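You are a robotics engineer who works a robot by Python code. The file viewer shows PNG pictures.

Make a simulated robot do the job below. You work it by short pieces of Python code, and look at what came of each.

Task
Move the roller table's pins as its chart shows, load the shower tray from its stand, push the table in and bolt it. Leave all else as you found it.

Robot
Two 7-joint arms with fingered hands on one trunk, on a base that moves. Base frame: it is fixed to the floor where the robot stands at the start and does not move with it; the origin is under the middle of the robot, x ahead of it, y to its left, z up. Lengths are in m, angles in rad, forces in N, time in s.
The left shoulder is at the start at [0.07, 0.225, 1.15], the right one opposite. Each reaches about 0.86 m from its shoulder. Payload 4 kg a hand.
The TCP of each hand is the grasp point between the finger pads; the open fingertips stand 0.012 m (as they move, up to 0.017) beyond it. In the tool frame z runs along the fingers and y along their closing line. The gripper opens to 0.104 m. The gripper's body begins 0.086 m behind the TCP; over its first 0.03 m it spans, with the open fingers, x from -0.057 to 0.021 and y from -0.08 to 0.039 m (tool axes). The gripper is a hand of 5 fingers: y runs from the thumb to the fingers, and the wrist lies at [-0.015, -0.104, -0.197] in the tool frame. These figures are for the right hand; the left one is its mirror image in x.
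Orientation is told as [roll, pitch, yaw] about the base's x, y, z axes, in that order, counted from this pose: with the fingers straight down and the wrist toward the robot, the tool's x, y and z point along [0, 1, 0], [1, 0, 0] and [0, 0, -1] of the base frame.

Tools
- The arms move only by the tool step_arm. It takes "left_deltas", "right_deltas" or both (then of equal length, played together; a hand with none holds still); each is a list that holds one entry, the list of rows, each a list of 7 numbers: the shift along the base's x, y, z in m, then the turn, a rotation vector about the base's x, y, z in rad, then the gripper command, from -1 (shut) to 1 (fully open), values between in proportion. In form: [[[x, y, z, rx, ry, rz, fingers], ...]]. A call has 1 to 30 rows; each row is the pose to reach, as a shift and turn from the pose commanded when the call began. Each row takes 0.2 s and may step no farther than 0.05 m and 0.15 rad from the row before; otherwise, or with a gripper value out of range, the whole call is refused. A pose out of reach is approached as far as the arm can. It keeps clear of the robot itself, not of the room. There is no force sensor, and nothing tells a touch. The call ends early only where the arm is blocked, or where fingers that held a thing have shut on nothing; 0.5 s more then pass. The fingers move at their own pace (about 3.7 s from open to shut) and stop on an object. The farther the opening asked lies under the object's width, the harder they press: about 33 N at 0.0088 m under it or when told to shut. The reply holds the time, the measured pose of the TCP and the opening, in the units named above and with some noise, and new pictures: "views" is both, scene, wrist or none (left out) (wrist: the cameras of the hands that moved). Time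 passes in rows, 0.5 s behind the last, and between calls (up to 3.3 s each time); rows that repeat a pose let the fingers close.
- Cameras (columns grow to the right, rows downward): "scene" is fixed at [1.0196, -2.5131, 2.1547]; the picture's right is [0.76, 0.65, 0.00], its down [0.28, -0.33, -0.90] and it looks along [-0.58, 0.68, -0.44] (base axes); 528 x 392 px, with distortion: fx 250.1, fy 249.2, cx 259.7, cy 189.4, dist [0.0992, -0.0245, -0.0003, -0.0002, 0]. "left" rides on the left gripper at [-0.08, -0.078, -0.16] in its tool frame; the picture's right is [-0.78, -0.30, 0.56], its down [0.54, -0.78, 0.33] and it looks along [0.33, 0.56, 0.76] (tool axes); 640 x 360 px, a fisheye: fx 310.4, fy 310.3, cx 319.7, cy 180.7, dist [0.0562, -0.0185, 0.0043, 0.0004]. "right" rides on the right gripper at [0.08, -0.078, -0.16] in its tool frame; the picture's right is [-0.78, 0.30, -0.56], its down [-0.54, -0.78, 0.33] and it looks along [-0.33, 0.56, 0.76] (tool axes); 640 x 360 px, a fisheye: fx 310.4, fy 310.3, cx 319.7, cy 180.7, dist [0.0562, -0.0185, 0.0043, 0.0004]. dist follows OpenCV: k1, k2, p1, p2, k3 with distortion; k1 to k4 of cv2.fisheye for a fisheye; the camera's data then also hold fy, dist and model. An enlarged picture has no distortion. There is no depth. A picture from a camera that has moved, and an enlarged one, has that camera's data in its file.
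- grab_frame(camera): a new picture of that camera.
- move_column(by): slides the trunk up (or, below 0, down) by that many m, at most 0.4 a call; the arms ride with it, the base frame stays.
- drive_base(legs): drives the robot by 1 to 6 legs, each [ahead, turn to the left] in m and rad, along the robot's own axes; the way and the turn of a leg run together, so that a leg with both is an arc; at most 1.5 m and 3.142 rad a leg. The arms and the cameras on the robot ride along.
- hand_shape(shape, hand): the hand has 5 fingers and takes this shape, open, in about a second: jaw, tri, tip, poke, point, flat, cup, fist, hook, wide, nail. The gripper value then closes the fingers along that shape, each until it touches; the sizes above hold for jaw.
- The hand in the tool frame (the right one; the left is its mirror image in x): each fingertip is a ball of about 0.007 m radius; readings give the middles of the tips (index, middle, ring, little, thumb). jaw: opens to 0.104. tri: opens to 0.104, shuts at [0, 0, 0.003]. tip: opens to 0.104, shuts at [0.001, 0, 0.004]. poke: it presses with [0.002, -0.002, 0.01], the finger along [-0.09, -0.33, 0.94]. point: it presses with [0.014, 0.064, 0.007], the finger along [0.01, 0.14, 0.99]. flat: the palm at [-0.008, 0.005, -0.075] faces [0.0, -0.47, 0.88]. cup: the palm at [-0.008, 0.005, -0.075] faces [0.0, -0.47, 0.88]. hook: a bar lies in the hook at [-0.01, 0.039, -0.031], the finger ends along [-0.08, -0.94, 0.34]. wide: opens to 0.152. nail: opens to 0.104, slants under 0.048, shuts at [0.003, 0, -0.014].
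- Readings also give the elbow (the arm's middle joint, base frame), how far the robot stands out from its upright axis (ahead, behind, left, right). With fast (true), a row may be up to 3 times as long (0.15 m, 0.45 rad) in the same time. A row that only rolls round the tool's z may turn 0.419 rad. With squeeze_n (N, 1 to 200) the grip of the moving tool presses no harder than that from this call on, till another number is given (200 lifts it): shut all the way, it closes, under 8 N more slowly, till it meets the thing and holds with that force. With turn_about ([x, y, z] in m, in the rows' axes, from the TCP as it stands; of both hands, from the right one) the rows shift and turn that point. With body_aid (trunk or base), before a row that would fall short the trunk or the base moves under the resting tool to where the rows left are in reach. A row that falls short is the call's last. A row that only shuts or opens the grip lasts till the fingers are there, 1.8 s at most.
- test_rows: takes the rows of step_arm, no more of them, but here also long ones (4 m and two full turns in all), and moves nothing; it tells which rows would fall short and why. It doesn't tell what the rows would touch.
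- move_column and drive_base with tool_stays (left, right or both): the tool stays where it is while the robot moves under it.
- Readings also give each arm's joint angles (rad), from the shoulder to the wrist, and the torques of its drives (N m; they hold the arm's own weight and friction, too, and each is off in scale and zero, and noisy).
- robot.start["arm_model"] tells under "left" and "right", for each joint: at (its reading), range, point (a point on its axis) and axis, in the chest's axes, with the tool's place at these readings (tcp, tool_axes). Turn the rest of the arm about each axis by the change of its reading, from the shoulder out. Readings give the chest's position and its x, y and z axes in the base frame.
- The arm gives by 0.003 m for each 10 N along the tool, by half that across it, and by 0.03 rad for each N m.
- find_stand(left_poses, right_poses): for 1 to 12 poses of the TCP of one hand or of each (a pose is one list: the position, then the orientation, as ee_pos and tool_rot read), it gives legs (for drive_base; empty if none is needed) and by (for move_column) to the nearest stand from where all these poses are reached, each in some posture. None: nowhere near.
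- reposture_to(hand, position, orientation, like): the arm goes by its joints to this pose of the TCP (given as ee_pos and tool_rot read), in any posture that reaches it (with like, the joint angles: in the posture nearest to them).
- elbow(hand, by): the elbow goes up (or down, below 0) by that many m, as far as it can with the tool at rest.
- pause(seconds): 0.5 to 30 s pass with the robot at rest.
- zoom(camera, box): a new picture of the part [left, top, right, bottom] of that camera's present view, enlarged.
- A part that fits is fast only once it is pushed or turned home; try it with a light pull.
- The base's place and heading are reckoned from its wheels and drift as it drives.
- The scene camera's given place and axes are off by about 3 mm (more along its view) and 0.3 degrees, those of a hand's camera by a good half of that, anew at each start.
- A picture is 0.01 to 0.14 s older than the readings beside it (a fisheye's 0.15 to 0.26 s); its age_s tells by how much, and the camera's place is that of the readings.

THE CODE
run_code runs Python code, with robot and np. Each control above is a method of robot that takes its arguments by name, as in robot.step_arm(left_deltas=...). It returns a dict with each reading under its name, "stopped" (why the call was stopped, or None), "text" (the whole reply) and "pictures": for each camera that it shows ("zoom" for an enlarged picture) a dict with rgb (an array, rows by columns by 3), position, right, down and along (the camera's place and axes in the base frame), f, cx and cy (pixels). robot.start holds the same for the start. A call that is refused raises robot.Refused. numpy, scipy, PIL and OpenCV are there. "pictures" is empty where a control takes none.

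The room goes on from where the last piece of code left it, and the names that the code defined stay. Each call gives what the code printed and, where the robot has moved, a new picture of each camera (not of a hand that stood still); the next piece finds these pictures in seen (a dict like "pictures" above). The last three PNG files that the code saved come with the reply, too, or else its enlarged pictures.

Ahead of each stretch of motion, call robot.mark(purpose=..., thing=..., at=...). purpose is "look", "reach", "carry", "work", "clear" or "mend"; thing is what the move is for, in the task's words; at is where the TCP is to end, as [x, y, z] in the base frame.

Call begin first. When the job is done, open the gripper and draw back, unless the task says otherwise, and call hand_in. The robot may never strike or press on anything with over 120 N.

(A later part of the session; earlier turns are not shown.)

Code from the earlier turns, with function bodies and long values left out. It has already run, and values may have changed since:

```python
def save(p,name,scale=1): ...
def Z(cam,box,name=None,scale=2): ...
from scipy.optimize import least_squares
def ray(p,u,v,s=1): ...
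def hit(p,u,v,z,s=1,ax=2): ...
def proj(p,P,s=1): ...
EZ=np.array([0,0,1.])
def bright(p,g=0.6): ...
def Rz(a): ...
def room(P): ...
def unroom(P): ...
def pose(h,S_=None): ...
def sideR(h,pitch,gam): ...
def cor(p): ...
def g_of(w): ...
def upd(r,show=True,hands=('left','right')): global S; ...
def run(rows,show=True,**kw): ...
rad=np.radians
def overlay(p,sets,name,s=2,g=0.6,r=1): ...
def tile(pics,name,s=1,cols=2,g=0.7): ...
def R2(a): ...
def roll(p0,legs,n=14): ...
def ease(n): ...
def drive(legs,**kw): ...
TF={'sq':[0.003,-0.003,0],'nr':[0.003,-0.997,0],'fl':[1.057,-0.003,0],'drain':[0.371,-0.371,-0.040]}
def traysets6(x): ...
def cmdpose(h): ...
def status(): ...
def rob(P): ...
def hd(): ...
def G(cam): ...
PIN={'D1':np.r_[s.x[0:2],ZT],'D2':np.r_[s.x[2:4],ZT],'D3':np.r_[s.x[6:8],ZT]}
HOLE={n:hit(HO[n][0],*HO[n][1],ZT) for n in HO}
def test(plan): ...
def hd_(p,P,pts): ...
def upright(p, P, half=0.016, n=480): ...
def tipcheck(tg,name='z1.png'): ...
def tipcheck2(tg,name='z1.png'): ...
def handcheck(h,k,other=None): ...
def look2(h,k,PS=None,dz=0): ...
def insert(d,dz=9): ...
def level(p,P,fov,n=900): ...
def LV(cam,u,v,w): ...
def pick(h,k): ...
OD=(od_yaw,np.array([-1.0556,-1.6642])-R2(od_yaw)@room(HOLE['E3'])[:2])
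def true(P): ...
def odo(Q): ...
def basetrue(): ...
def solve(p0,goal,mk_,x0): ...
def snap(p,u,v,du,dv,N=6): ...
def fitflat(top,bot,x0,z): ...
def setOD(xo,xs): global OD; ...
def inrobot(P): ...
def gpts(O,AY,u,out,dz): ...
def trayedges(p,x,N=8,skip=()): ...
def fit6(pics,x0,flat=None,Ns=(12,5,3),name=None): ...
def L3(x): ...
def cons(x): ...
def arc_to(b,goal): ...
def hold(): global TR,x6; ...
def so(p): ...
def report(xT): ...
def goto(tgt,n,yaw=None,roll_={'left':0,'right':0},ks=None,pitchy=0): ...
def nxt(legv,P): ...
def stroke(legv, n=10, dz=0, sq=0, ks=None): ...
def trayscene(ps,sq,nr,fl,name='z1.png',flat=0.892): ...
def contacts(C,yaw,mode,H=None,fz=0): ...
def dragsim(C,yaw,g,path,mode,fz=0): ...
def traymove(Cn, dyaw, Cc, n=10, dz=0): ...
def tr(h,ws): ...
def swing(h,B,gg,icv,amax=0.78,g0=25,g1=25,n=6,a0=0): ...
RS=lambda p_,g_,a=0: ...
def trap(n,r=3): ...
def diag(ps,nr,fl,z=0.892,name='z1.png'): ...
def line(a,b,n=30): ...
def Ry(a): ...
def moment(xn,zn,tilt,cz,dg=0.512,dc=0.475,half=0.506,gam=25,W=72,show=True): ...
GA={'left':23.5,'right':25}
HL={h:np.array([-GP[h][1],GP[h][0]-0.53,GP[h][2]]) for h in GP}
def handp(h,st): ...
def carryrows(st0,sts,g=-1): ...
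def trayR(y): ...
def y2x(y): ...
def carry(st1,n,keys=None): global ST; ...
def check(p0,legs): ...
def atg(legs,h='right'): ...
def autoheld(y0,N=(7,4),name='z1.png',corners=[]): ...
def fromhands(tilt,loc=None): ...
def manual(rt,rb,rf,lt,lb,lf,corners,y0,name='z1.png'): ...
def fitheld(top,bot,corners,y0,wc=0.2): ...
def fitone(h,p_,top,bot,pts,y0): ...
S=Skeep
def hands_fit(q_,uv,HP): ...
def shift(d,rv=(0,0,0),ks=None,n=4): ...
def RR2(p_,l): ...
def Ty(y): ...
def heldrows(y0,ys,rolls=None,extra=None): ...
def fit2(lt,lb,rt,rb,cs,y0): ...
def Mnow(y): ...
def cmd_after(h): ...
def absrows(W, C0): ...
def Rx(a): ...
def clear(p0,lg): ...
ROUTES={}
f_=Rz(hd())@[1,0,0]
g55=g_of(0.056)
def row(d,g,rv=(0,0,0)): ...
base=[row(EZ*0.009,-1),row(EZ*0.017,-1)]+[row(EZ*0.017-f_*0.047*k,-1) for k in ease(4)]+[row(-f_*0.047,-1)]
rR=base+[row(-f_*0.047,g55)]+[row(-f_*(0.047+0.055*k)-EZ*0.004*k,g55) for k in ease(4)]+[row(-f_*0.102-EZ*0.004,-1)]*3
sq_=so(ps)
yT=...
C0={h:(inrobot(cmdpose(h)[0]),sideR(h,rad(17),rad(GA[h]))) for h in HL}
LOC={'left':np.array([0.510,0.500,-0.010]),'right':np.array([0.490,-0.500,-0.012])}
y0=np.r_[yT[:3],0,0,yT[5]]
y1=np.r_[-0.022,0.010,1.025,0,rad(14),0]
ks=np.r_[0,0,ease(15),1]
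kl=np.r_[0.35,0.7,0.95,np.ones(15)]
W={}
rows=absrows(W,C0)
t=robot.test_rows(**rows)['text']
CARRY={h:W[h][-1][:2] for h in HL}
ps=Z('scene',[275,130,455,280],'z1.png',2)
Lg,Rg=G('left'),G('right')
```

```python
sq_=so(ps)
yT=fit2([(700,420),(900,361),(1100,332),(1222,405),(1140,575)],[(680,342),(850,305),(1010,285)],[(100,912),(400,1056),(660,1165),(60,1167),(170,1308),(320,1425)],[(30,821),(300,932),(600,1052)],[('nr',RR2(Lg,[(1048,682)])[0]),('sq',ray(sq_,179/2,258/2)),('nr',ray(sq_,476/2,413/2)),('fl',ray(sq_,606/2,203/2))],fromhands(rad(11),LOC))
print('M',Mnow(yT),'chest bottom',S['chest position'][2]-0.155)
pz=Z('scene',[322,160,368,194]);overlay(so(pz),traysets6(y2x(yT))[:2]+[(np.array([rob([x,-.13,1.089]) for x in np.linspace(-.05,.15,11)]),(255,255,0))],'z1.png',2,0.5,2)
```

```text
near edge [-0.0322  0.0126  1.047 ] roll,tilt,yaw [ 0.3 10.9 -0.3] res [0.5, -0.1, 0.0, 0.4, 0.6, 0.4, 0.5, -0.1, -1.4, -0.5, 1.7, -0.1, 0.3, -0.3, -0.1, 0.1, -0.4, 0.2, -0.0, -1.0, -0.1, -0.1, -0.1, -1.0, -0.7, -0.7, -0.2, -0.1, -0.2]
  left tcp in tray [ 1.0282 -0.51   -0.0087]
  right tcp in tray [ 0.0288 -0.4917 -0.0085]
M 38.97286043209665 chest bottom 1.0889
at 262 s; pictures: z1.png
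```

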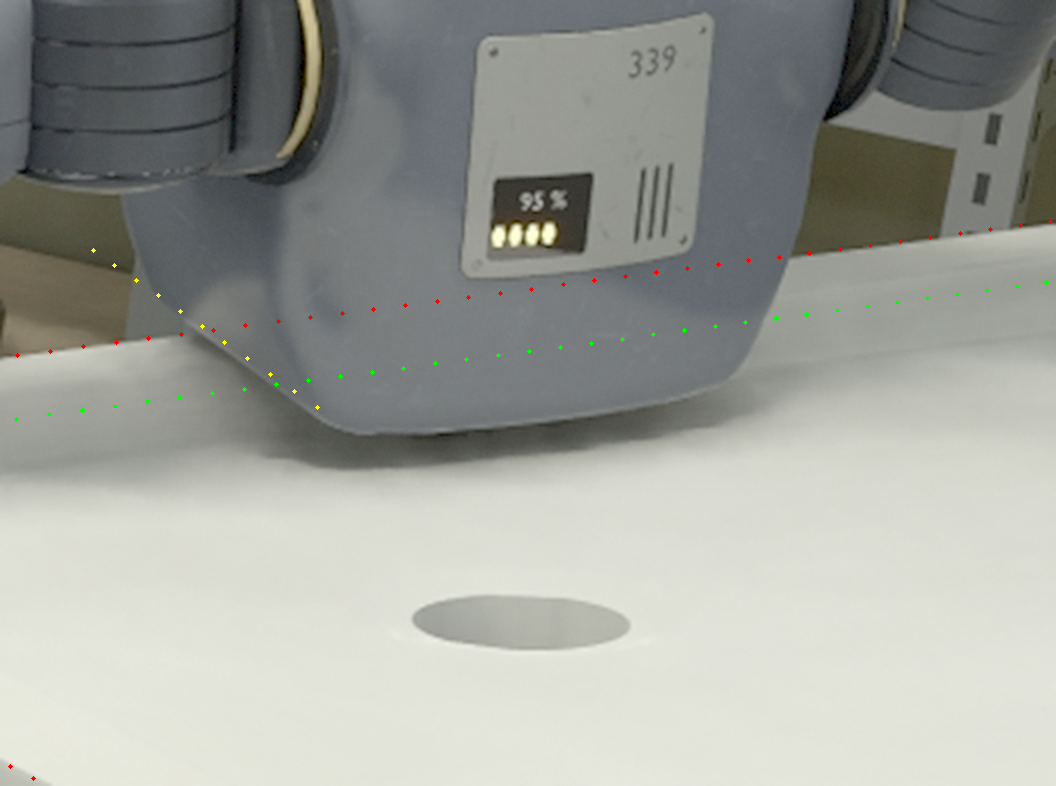

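```python
rows=shift([0.004,0,0],[0,-0.04,0],list(ease(3)))
lg=[[float(a),float(t)] for a,t in ROUTES[7,0.36][:5]];print(np.round(lg,3).tolist())
robot.mark(purpose='carry',thing='shower tray',at=atg(lg))
r=run(rows,show=False);assert not r['stopped']
CARRY={h:(CARRY[h][0]+[0.004,0,0],Ry(-0.04)@CARRY[h][1]) for h in HL};REF={h:G(h) for h in HL};status()
t0=S['time'];exp_=roll(basetrue(),lg,1)[-1];r=drive(lg);print('took',S['time']-t0,basetrue(),'expected',exp_);status()
ps=Z('scene',[110,120,330,285],'z1.png',2)
Lg,Rg=G('left'),G('right');tile([Lg,Rg],'z2.png',2,1,0.7)
```

```text
[[0.354, -2.528], [0.335, 0.929], [0.341, -0.946], [0.398, 1.106], [0.263, -0.729]]
  NOTE ["left joints allow a turn about the tool's z of: [1.92, -1.047]", "right joints allow a turn about the tool's z of: [1.222, -1.396]"]
 lean [ 0.0106 -0.0004] chest off [0.0121 0.0015 1.2439]
  left cmd [0.4691 0.5115 1.1555] meas [0.4773 0.5069 1.1367] rot cmd [ 0.001 -0.249 -0.022] meas [-0.054 -0.238 -0.035] F [ 3.3  5.2 51.3  0.2 -0.7  0.5]
    tips y [0.0246, 0.0103, 0.0089, 0.0253, -0.0148] thumb x -0.002
  right cmd [ 0.4498 -0.492   1.1506] meas [ 0.4554 -0.4908  1.1292] rot cmd [ 0.015 -0.277  0.013] meas [ 0.074 -0.271  0.004] F [  4.5 -11.3  32.3  -0.2  -2.6   0.3]
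    tips y [0.0254, 0.0049, 0.0072, 0.0241, -0.0133] thumb x 0.0001
t 279.5 stopped None base [-1.1208, -0.8676, -2.678] chest z 1.2426
  left [-1.3215, -1.529, 1.1359] [-1.19, 1.211, -1.858] w 0.0125 q [1.122, 1.726, -1.161, 1.47, 2.433, -1.187, 1.428] tau [23.71, 19.04, 28.51, -4.56, 7.23, 4.44, -0.05] el [-0.9109, -1.3797, 1.2672]
  right [-1.7511, -0.6262, 1.1281] [1.315, 1.203, 2.868] w 0.015 q [1.723, 1.808, -1.682, 1.597, -0.812, 1.166, -1.635] tau [18.04, -2.99, 21.66, -2.53, 6.96, -6.09, -0.28] el [-1.3751, -0.378, 1.2309]
 room pose [-1.1888 -0.7718 -2.7609]
  NOTE ['cut short: leg 1, 4']
took 16.5 [-1.1876 -0.7982 -2.7672] expected [-1.2145 -0.7957 -2.8253]
 lean [ 0.011  -0.0013] chest off [ 0.0091 -0.0032  1.2426]
  left cmd [0.4652 0.5028 1.1399] meas [0.4753 0.5018 1.1359] rot cmd [-0.023 -0.26  -0.029] meas [-0.05  -0.243 -0.036] F [ 3.8 -5.2 51.4 -0.8  0.3  0.6]
    tips y [0.0254, 0.0103, 0.0067, 0.0253, -0.0148] thumb x -0.002
  right cmd [ 0.445  -0.4943  1.1344] meas [ 0.4558 -0.4978  1.1281] rot cmd [ 0.051 -0.309 -0.019] meas [ 0.071 -0.281 -0.001] F [-9.6  2.4 33.8 -2.1  1.5  0.1]
    tips y [0.0255, 0.0049, 0.0072, 0.0246, -0.0133] thumb x 0.0001
at 280 s; pictures: scene, right, left, z1.png, z2.png
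```

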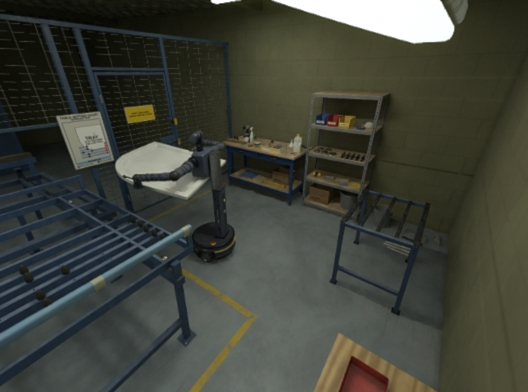

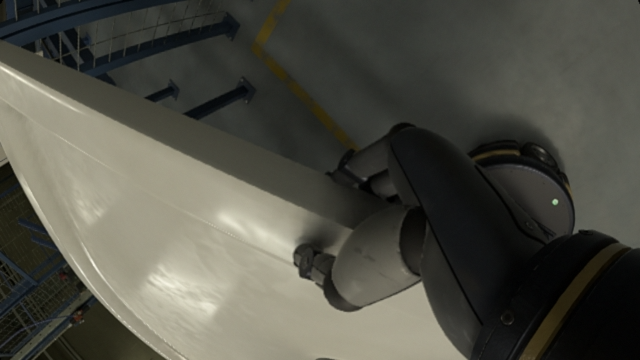

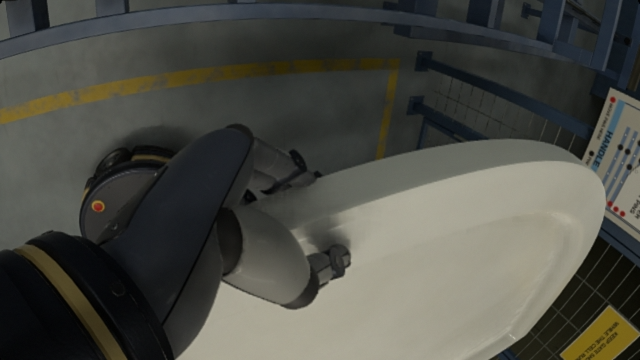

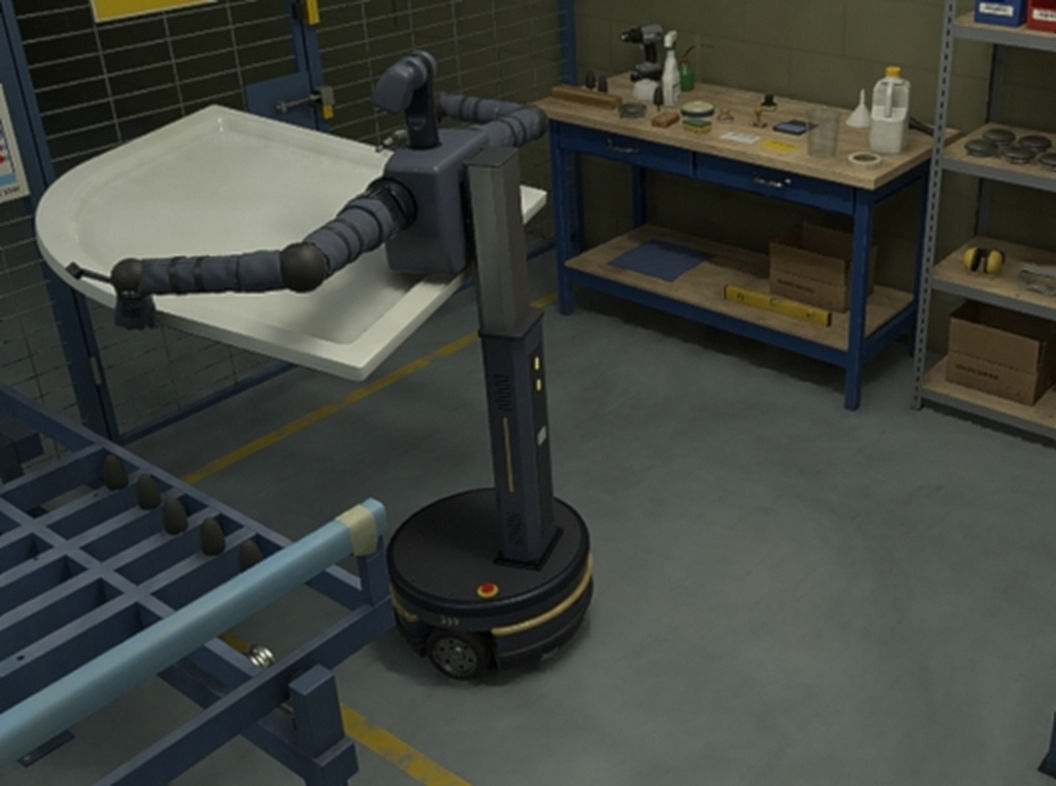

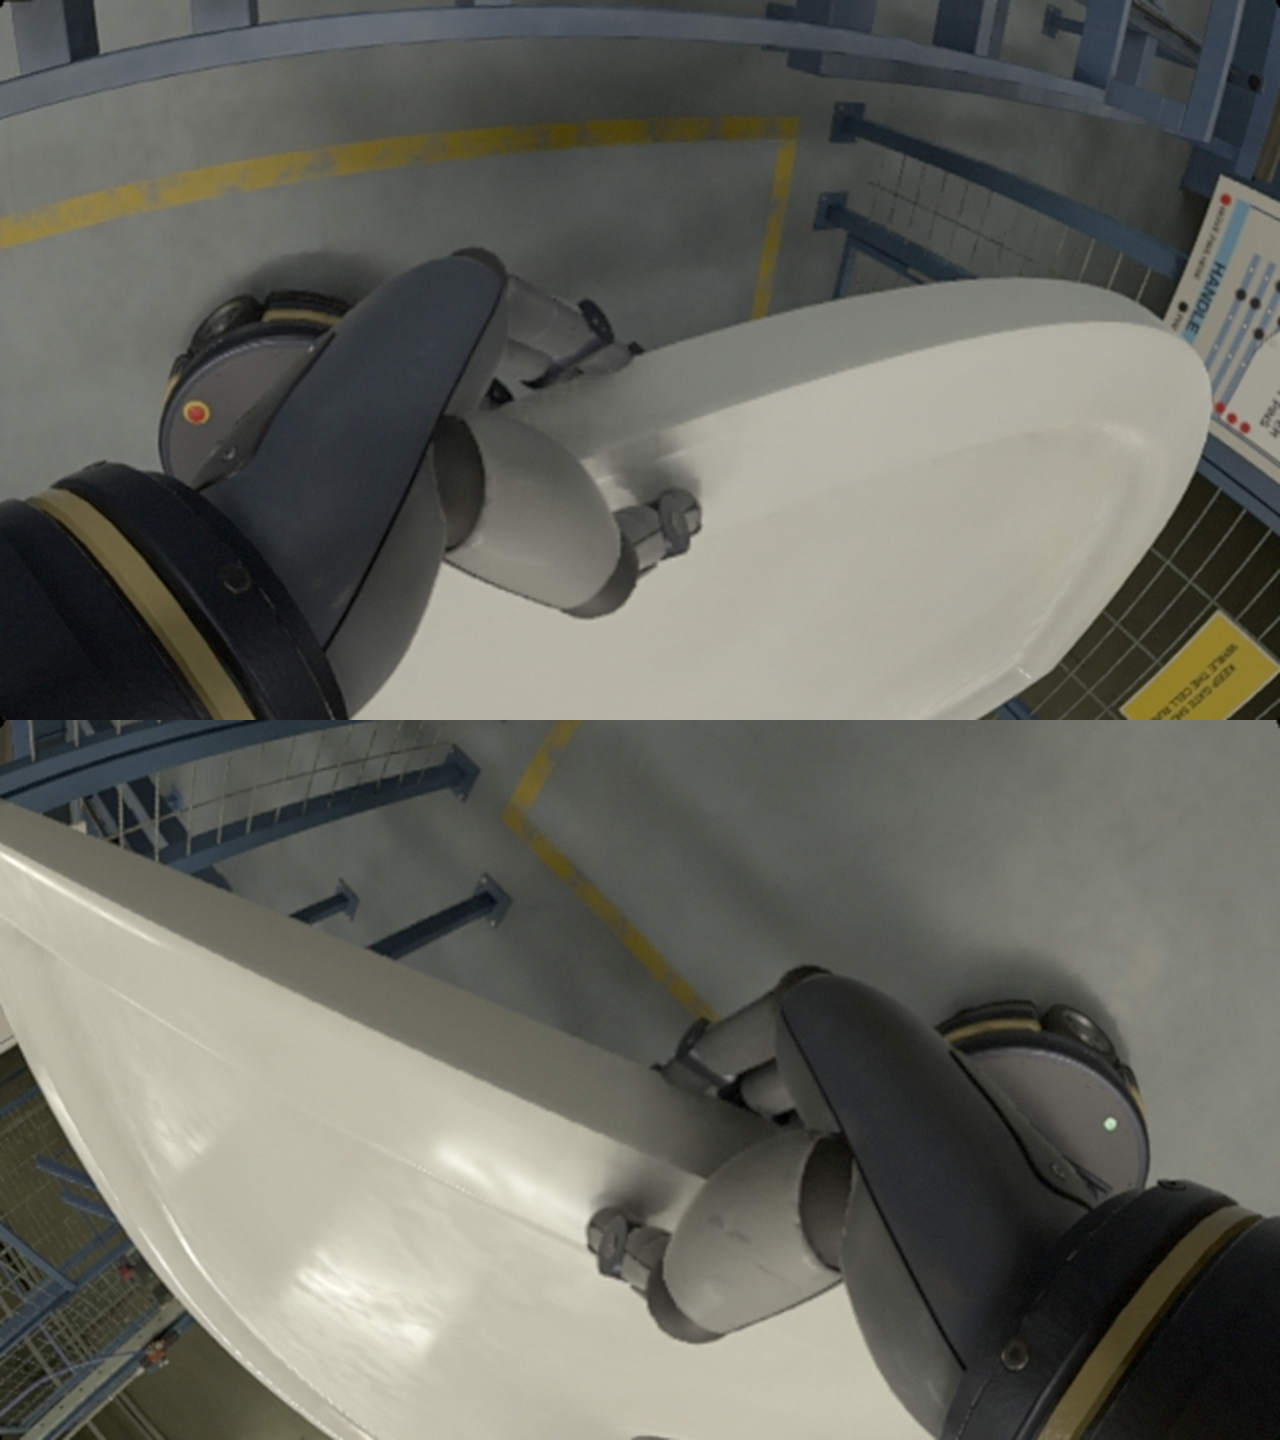

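```python
yT=fit2([(700,419),(900,355),(1100,323),(1212,395),(1140,555)],[(680,338),(850,297),(1010,277)],[(100,902),(400,1053),(660,1163),(60,1155),(170,1305),(320,1427)],[(30,811),(300,927),(600,1051)],[('nr',RR2(Lg,[(1046,677)])[0])],yT)
def setODtray(ps,pts):
    global OD
    q=cor(ps);P=np.array([room(y2x(yT)[:3]+trayR(yT)@TF[k]) for k in pts]);uv=np.array(list(pts.values()))/2-.25
    f=lambda x:(proj(q,np.array([unroom(np.r_[R2(x[0])@p_[:2]+x[1:],p_[2]]) for p_ in P]))-uv).ravel()
    s=least_squares(f,np.r_[OD[0],OD[1]]);OD=(s.x[0],s.x[1:]);print('OD',OD,s.fun.round(1),'base',basetrue(),np.degrees(basetrue()[2]))
setODtray(ps,{'nr':(216,104),'fl':(361,367),'sq':(546,191)})
def lineT(a,b,n=20): return np.array([odo(np.array(a)*(1-k)+np.array(b)*k) for k in np.linspace(0,1,n)])
sets=[(lineT([-2.37,-1.566,.841],[-.59,-1.566,.841],40),(255,255,0))]+[(lineT([x,y,0],[x,y,.65],8),(255,0,0)) for x,y in((-1.8,-1.79),(-2.46,-1.52),(-1.97,-1.57))]+[(lineT([x,-1.566,.841],[x,-1.7,.841],5),(0,255,0)) for x in(-1.168,-1.283)]
overlay(Lg,sets,'z1.png',2,0.6,2);zl=Z('left',[360,0,480,70]);overlay(zl,sets,'z2.png',2,0.5,2)
print('posts',true(hit(Lg,424,61,0)),true(hit(Lg,415,105,0)),true(hit(Rg,231,26,0)),true(hit(Rg,246,90,0)))
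print(HOLE if not callable(HOLE) else '',PIN if not callable(PIN) else '')
```

```text
near edge [-0.0286  0.0072  1.046 ] roll,tilt,yaw [ 0.3 10.9 -0.3] res [0.9, 0.1, -0.1, 0.6, 1.7, 0.4, 0.7, -0.4, -2.7, -2.0, 0.6, -0.2, -0.2, -0.7, -0.3, 0.1, -0.5, -0.3, -0.4, -0.1]
  left tcp in tray [ 1.0274 -0.5091 -0.0091]
  right tcp in tray [ 0.0277 -0.4939 -0.009 ]
OD (np.float64(0.014233471750147835), array([-0.0035, -0.0147])) [-0.3 -0.9  0.  -0.1  0.3  0.6] base [-1.1812 -0.8034 -2.7467] -157.3725796769323
posts [-2.6849 -1.3178  0.    ] [-2.6815 -1.0496  0.    ] [-2.6801 -1.3061  0.    ] [-2.4051 -1.5514  0.    ]
{'E1': array([-0.7546, -1.7045,  0.841 ]), 'E2': array([-0.8679, -1.7113,  0.841 ]), 'E4': array([-1.0917, -1.7107,  0.841 ]), 'E5': array([-1.2111, -1.7177,  0.841 ]), 'E3': array([-0.9822, -1.7177,  0.841 ]), 'D3': array([-0.9585, -2.0697,  0.842 ]), 'D1': array([-0.7309, -2.0544,  0.842 ])} {'D1': array([-0.7309, -2.0544,  0.842 ]), 'D2': array([-0.8478, -2.06  ,  0.841 ]), 'D3': array([-0.9585, -2.0697,  0.842 ]), 'C1': array([-0.7165, -2.2847,  0.841 ]), 'C2': array([-0.8288, -2.2923,  0.841 ])}
at 280 s; pictures: z1.png, z2.png
```

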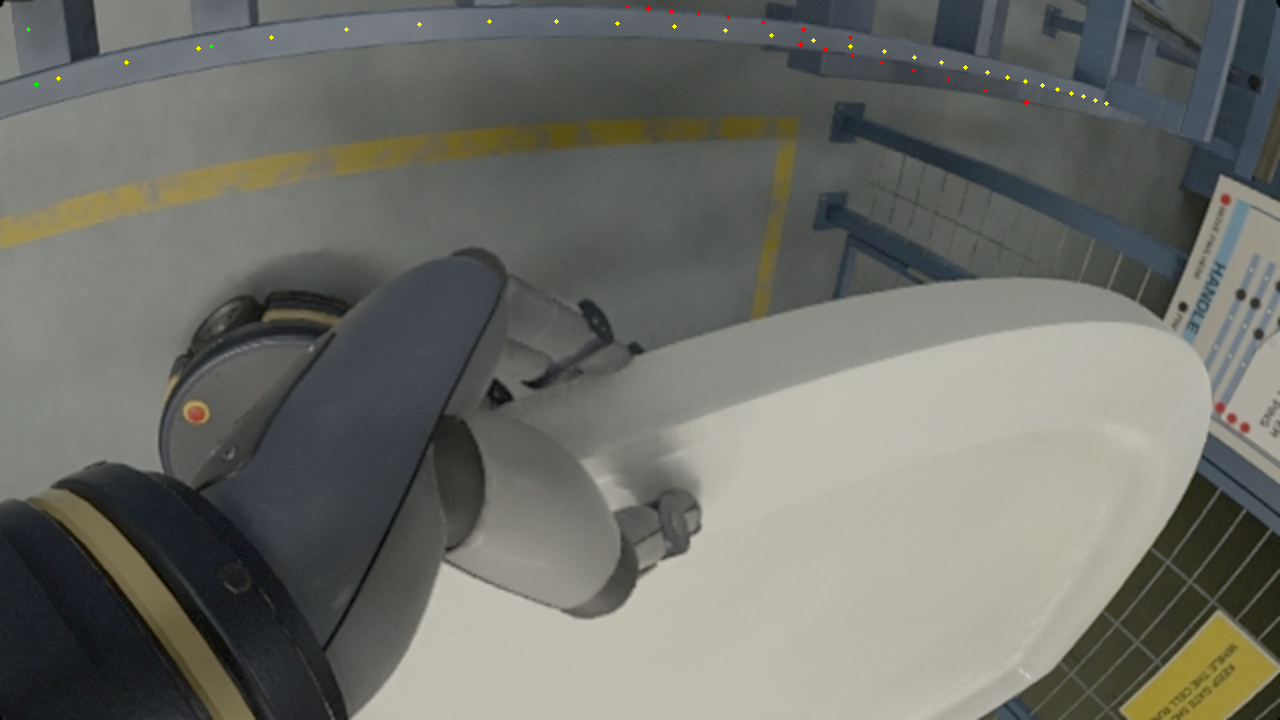

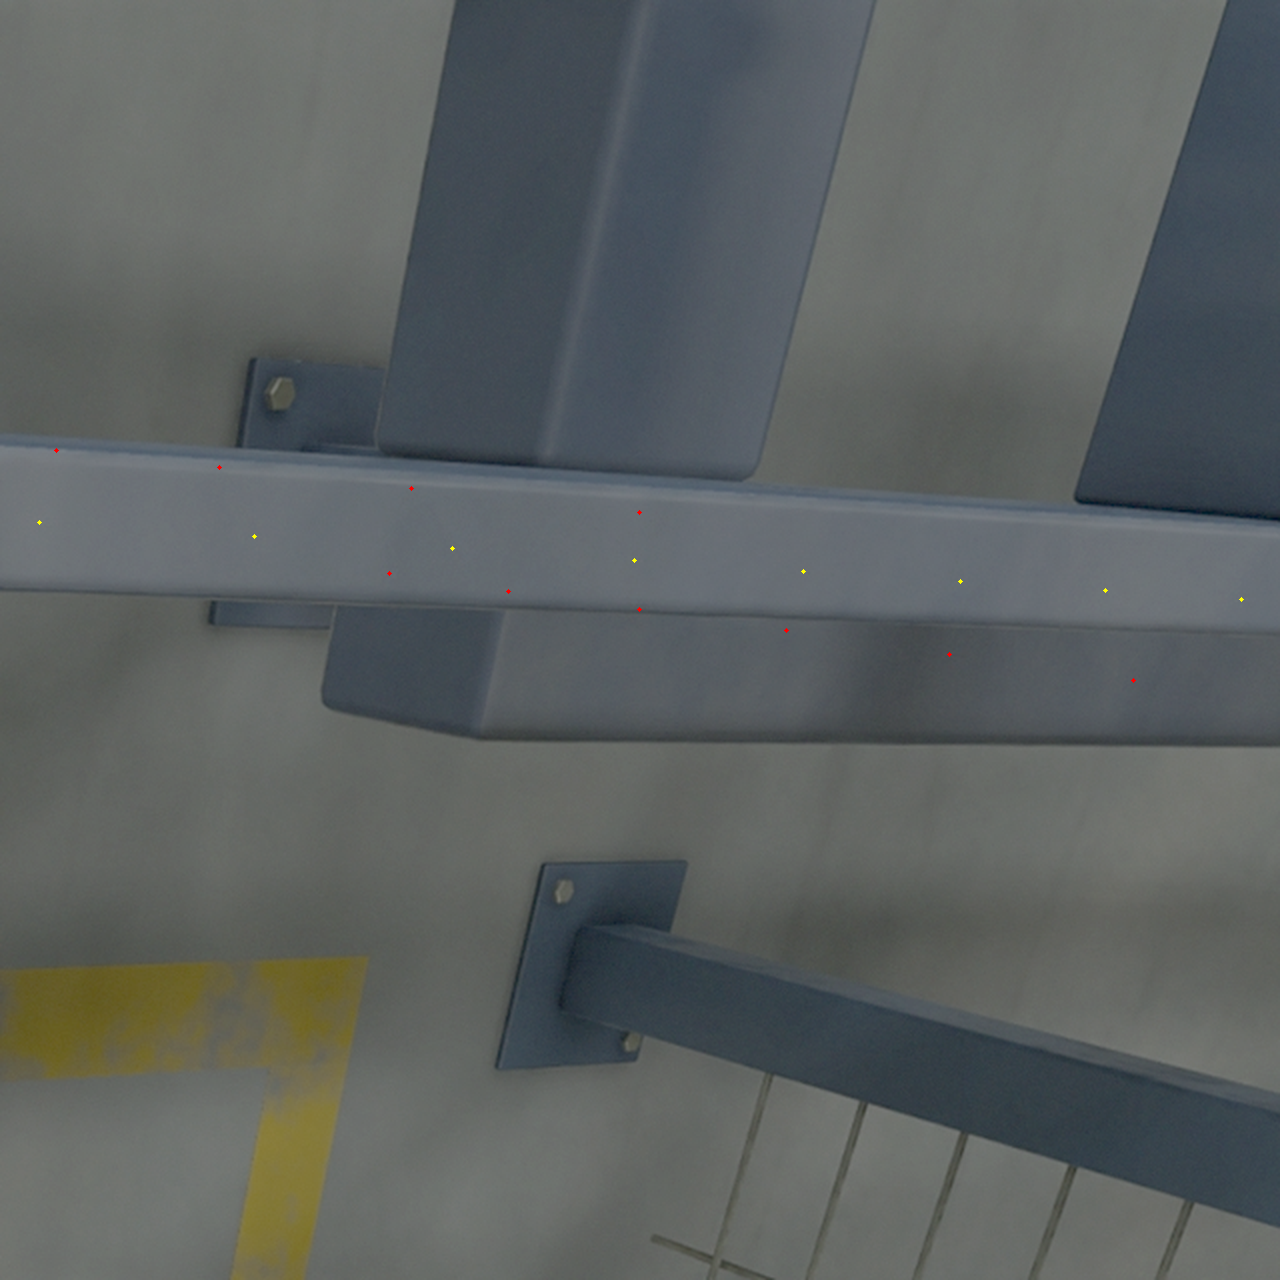

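```python
pz=Z('scene',[80,245,140,290]);qz=cor(pz)
grid=[(np.array([unroom([x,y,0]) for x in np.arange(-2.0,-1.59,.1) for y in(-1.79,)]),(255,0,0))]+[(line([x,-1.79,0],[x,-1.79,.6],12),c) for x,c in((-1.73,(255,255,0)),(-1.9,(0,255,0)))]
overlay(qz,grid,'z1.png',2,0.45,2)
pz2=Z('scene',[60,205,140,285]);overlay(cor(pz2),grid,'z2.png',2,0.45,2)
print(true(hit(zl,240,370,0.69)))
```

```text
[-1.8926 -1.5177  0.69  ]
at 280 s; pictures: z1.png, z2.png
```

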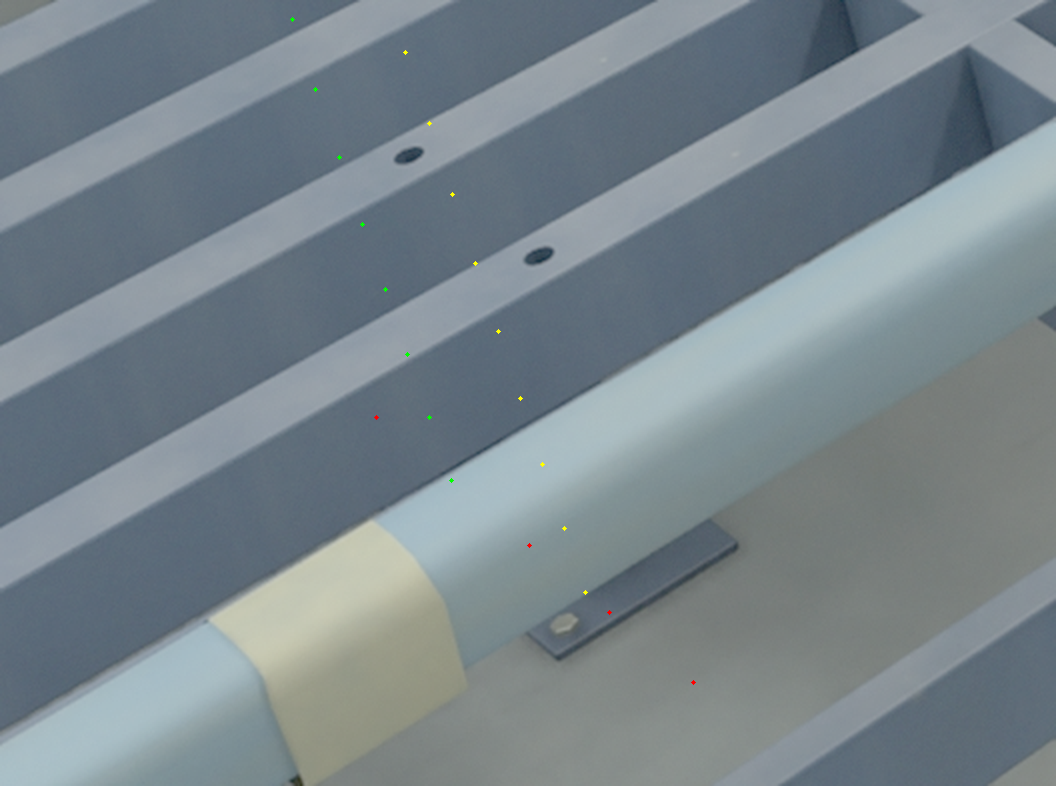

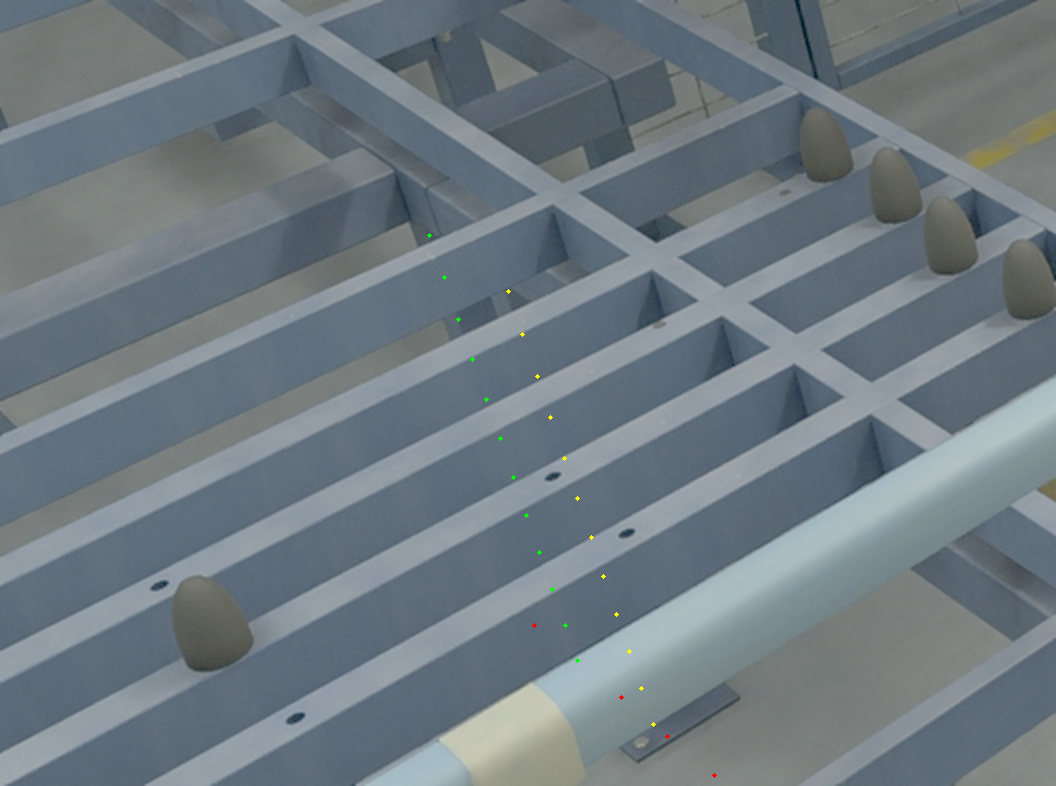

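```python
print('plate',[room(hit(qz,u/2,v/2,0.008)).round(3) for u,v in((558,655),(737,544))])
pz3=Z('scene',[185,215,245,270]);a_=np.linspace(0,6.283,60)
overlay(so(pz3),[(np.array([rob([r_*np.cos(a),r_*np.sin(a),z]) for a in a_]),c) for r_,z,c in((0.25,0.27,(0,255,0)),(0.27,0.17,(255,0,0)))],'z1.png',2,0.45,1)
pz4=Z('scene',[160,315,210,355]);save(bright(pz4,0.5),'z2.png',2)
def placeable(B,N=(-1.603,-1.585),pitch=20,dg=0,cz=0):
    y=np.r_[R2(-B[2])@(np.array(N)-B[:2]),0.931-cz,0,0,-np.pi/2-B[2]];o=[]
    for h in HL:
        P=y[:3]+Ty(y)@LOC[h];R_=Ty(y)@sideR(h,rad(pitch),rad(GA[h]+dg));w=P+R_@np.array([0.015 if h=='left' else -0.015,-0.104,-0.197])
        o.append(round(float(np.linalg.norm(w-[0.07,0.225 if h=='left' else -0.225,1.243])),3));o.append(tr(h,[(P,R_)])[:5])
    return y[:2].round(3),o
for XY in((-1.60,-1.491),(-1.575,-1.506),(-1.55,-1.524),(-1.525,-1.547),(-1.535,-1.51)):
    for hd_ in(-95,-90,-84): print(XY,hd_,placeable(np.r_[XY,rad(hd_)]),placeable(np.r_[XY,rad(hd_)],pitch=23,dg=7)[1])
```

```text
plate [array([-1.681, -1.831,  0.008]), array([-1.68 , -1.714,  0.008])]
(-1.6, -1.491) -95 (array([0.094, 0.005]), [0.61, 'every', 0.615, 'every']) [0.582, 'every', 0.587, 'every']
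(-1.6, -1.491) -90 (array([ 0.094, -0.003]), [0.619, 'every', 0.605, 'every']) [0.591, 'every', 0.577, 'every']
(-1.6, -1.491) -84 (array([ 0.093, -0.013]), [0.632, 'every', 0.595, 'every']) [0.604, 'every', 0.567, 'every']
(-1.575, -1.506) -95 (array([ 0.081, -0.021]), [0.583, 'every', 0.621, 'every']) [0.555, 'every', 0.593, 'every']
(-1.575, -1.506) -90 (array([ 0.079, -0.028]), [0.592, 'every', 0.612, 'every']) [0.564, 'every', 0.584, 'every']
(-1.575, -1.506) -84 (array([ 0.076, -0.036]), [0.605, 'every', 0.603, 'every']) [0.578, 'every', 0.575, 'every']
(-1.55, -1.524) -95 (array([ 0.065, -0.047]), [0.554, 'every', 0.627, 'every']) [0.526, 'every', 0.599, 'every']
(-1.55, -1.524) -90 (array([ 0.061, -0.053]), [0.563, 'every', 0.618, 'every']) [0.535, 'every', 0.59, 'every']
(-1.55, -1.524) -84 (array([ 0.055, -0.059]), [0.577, 'every', 0.61, 'every']) [0.549, 'every', 0.583, 'every']
(-1.525, -1.547) -95 (array([ 0.045, -0.074]), [0.521, 'every', 0.631, 'every']) [0.494, 'every', 0.603, 'every']
(-1.525, -1.547) -90 (array([ 0.038, -0.078]), [0.531, 'every', 0.623, 'every']) [0.503, 'every', 0.595, 'every']
(-1.525, -1.547) -84 (array([ 0.03 , -0.082]), [0.545, 'every', 0.617, 'every']) [0.517, 'every', 0.589, 'every']
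(-1.535, -1.51) -95 (array([ 0.081, -0.061]), [0.554, 'every', 0.647, 'every']) [0.526, 'every', 0.619, 'every']
(-1.535, -1.51) -90 (array([ 0.075, -0.068]), [0.564, 'every', 0.638, 'every']) [0.536, 'every', 0.61, 'every']
(-1.535, -1.51) -84 (array([ 0.067, -0.075]), [0.579, 'every', 0.63, 'every']) [0.551, 'every', 0.602, 'every']
at 280 s; pictures: scene, z1.png, z2.png
```

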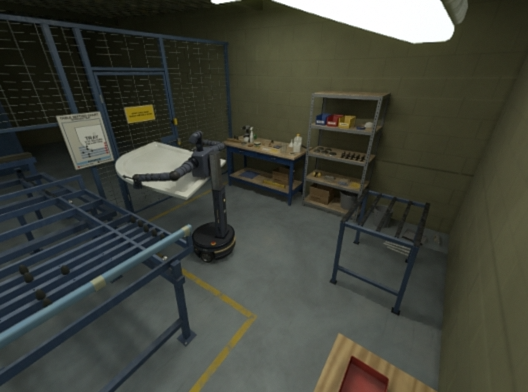

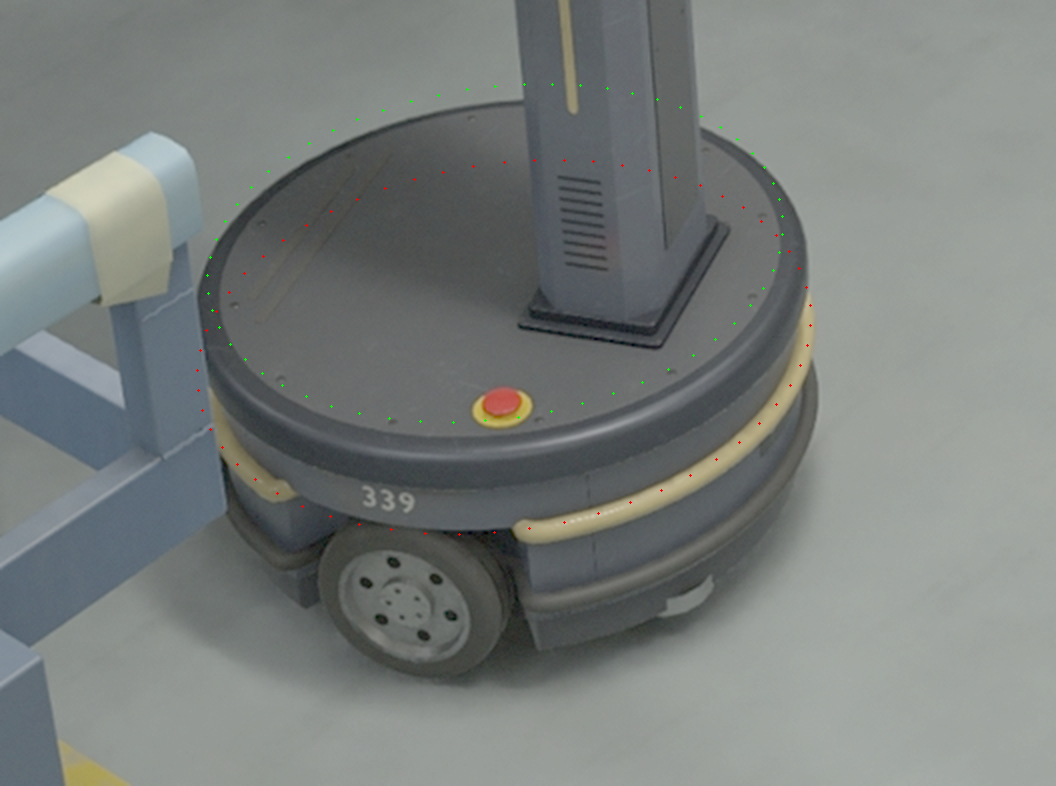

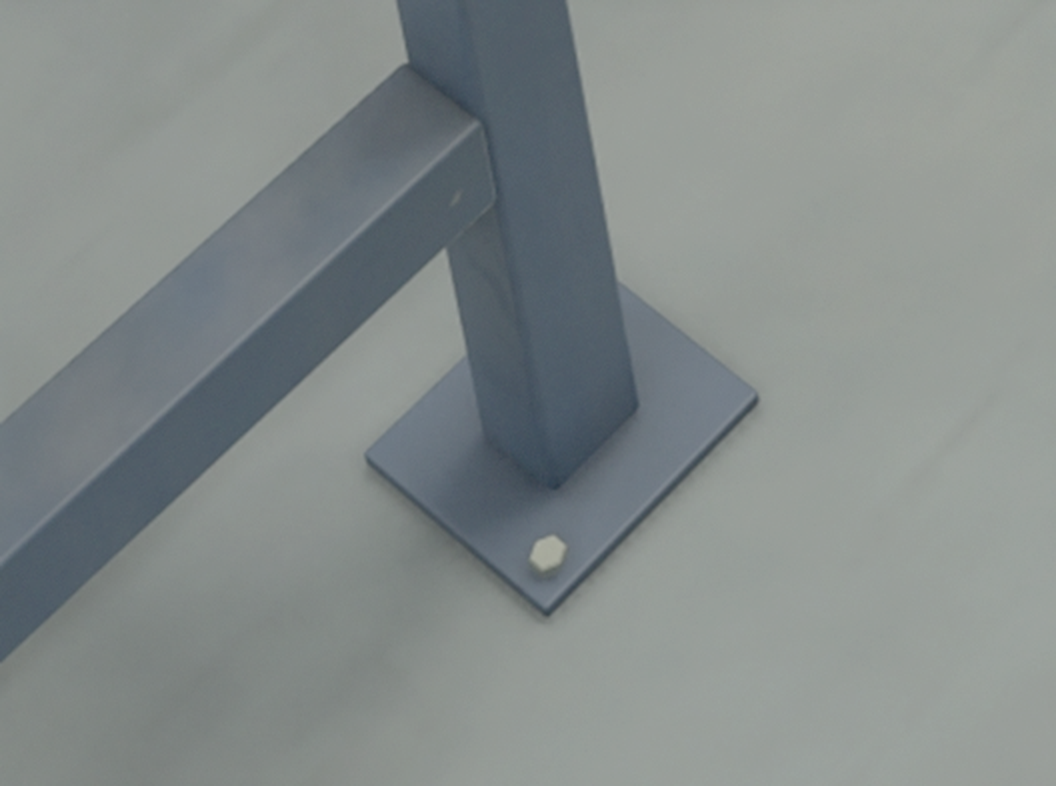

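```python
r=upd(robot.pause(seconds=0.8));status()
```

```text
t 280.4 stopped stopped (right hand): the arm was blocked; the commanded pose is now the measured one base [-1.1208, -0.8676, -2.678] chest z 1.2431
  left [-1.314, -1.5268, 1.0994] [-1.298, 1.271, -1.98] w 0.0124 q [1.082, 1.71, -1.255, 1.429, 2.55, -1.169, 1.311] tau [22.63, 16.98, 26.15, -1.51, 8.33, 1.46, -0.61] el [-0.9169, -1.3814, 1.259]
  right [-1.7428, -0.623, 1.0922] [1.516, 1.254, 3.07] w 0.0165 q [1.691, 1.805, -1.808, 1.55, -0.658, 1.121, -1.794] tau [16.6, -3.61, 20.1, 0.35, 8.0, -2.61, -0.47] el [-1.3787, -0.3774, 1.234]
 lean [ 0.0104 -0.0002] chest off [ 0.0085 -0.0033  1.2431]
  left cmd [0.4611 0.5034 1.1196] meas [0.4676 0.5032 1.0994] rot cmd [-0.105 -0.241 -0.071] meas [-0.119 -0.224 -0.047] F [ 3.  -0.  48.5 -0.5  0.7  0.1]
    tips y [0.0268, 0.0103, 0.0061, 0.0231, -0.0122] thumb x -0.003
  right cmd [ 0.4401 -0.494   1.1139] meas [ 0.447  -0.4969  1.0922] rot cmd [ 0.104 -0.299  0.022] meas [ 0.157 -0.279  0.   ] F [-5.2 -0.2 32.4 -2.1  1.   0.4]
    tips y [0.0304, 0.0092, 0.0082, 0.0229, -0.0074] thumb x 0.0027
at 280 s; pictures: scene, right, left
```

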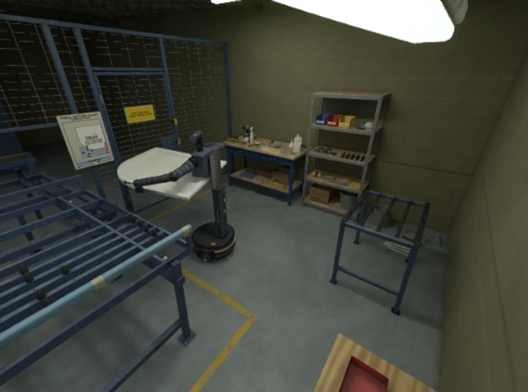

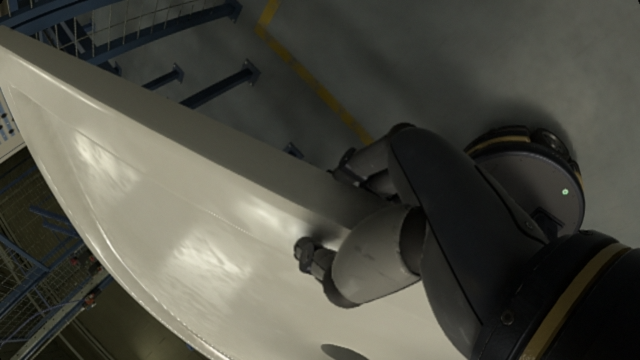

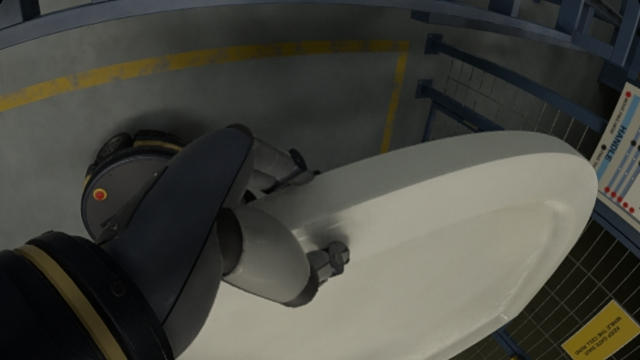

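```python
ps=Z('scene',[110,120,250,225],'z1.png',2)
Lg,Rg=G('left'),G('right');tile([Lg,Rg],'z2.png',2,1,0.7)
for t_ in (4,6,8,10):
    y=fromhands(rad(t_),LOC);print(t_,y[:3],(2*proj(so(ps),y2x(y)[:3]+np.array([TF[k] for k in('nr','fl','sq')])@trayR(y).T)).round(0).tolist())
```

```text
4 [-0.0423  0.0036  1.0719] [[345.0, 210.0], [575.0, 555.0], [860.0, 286.0]]
6 [-0.0411  0.0037  1.0545] [[344.0, 200.0], [576.0, 568.0], [860.0, 295.0]]
8 [-0.0394  0.0038  1.0371] [[343.0, 191.0], [576.0, 580.0], [860.0, 304.0]]
10 [-0.037   0.0039  1.0198] [[343.0, 182.0], [576.0, 592.0], [859.0, 313.0]]
at 280 s; pictures: z1.png, z2.png
```

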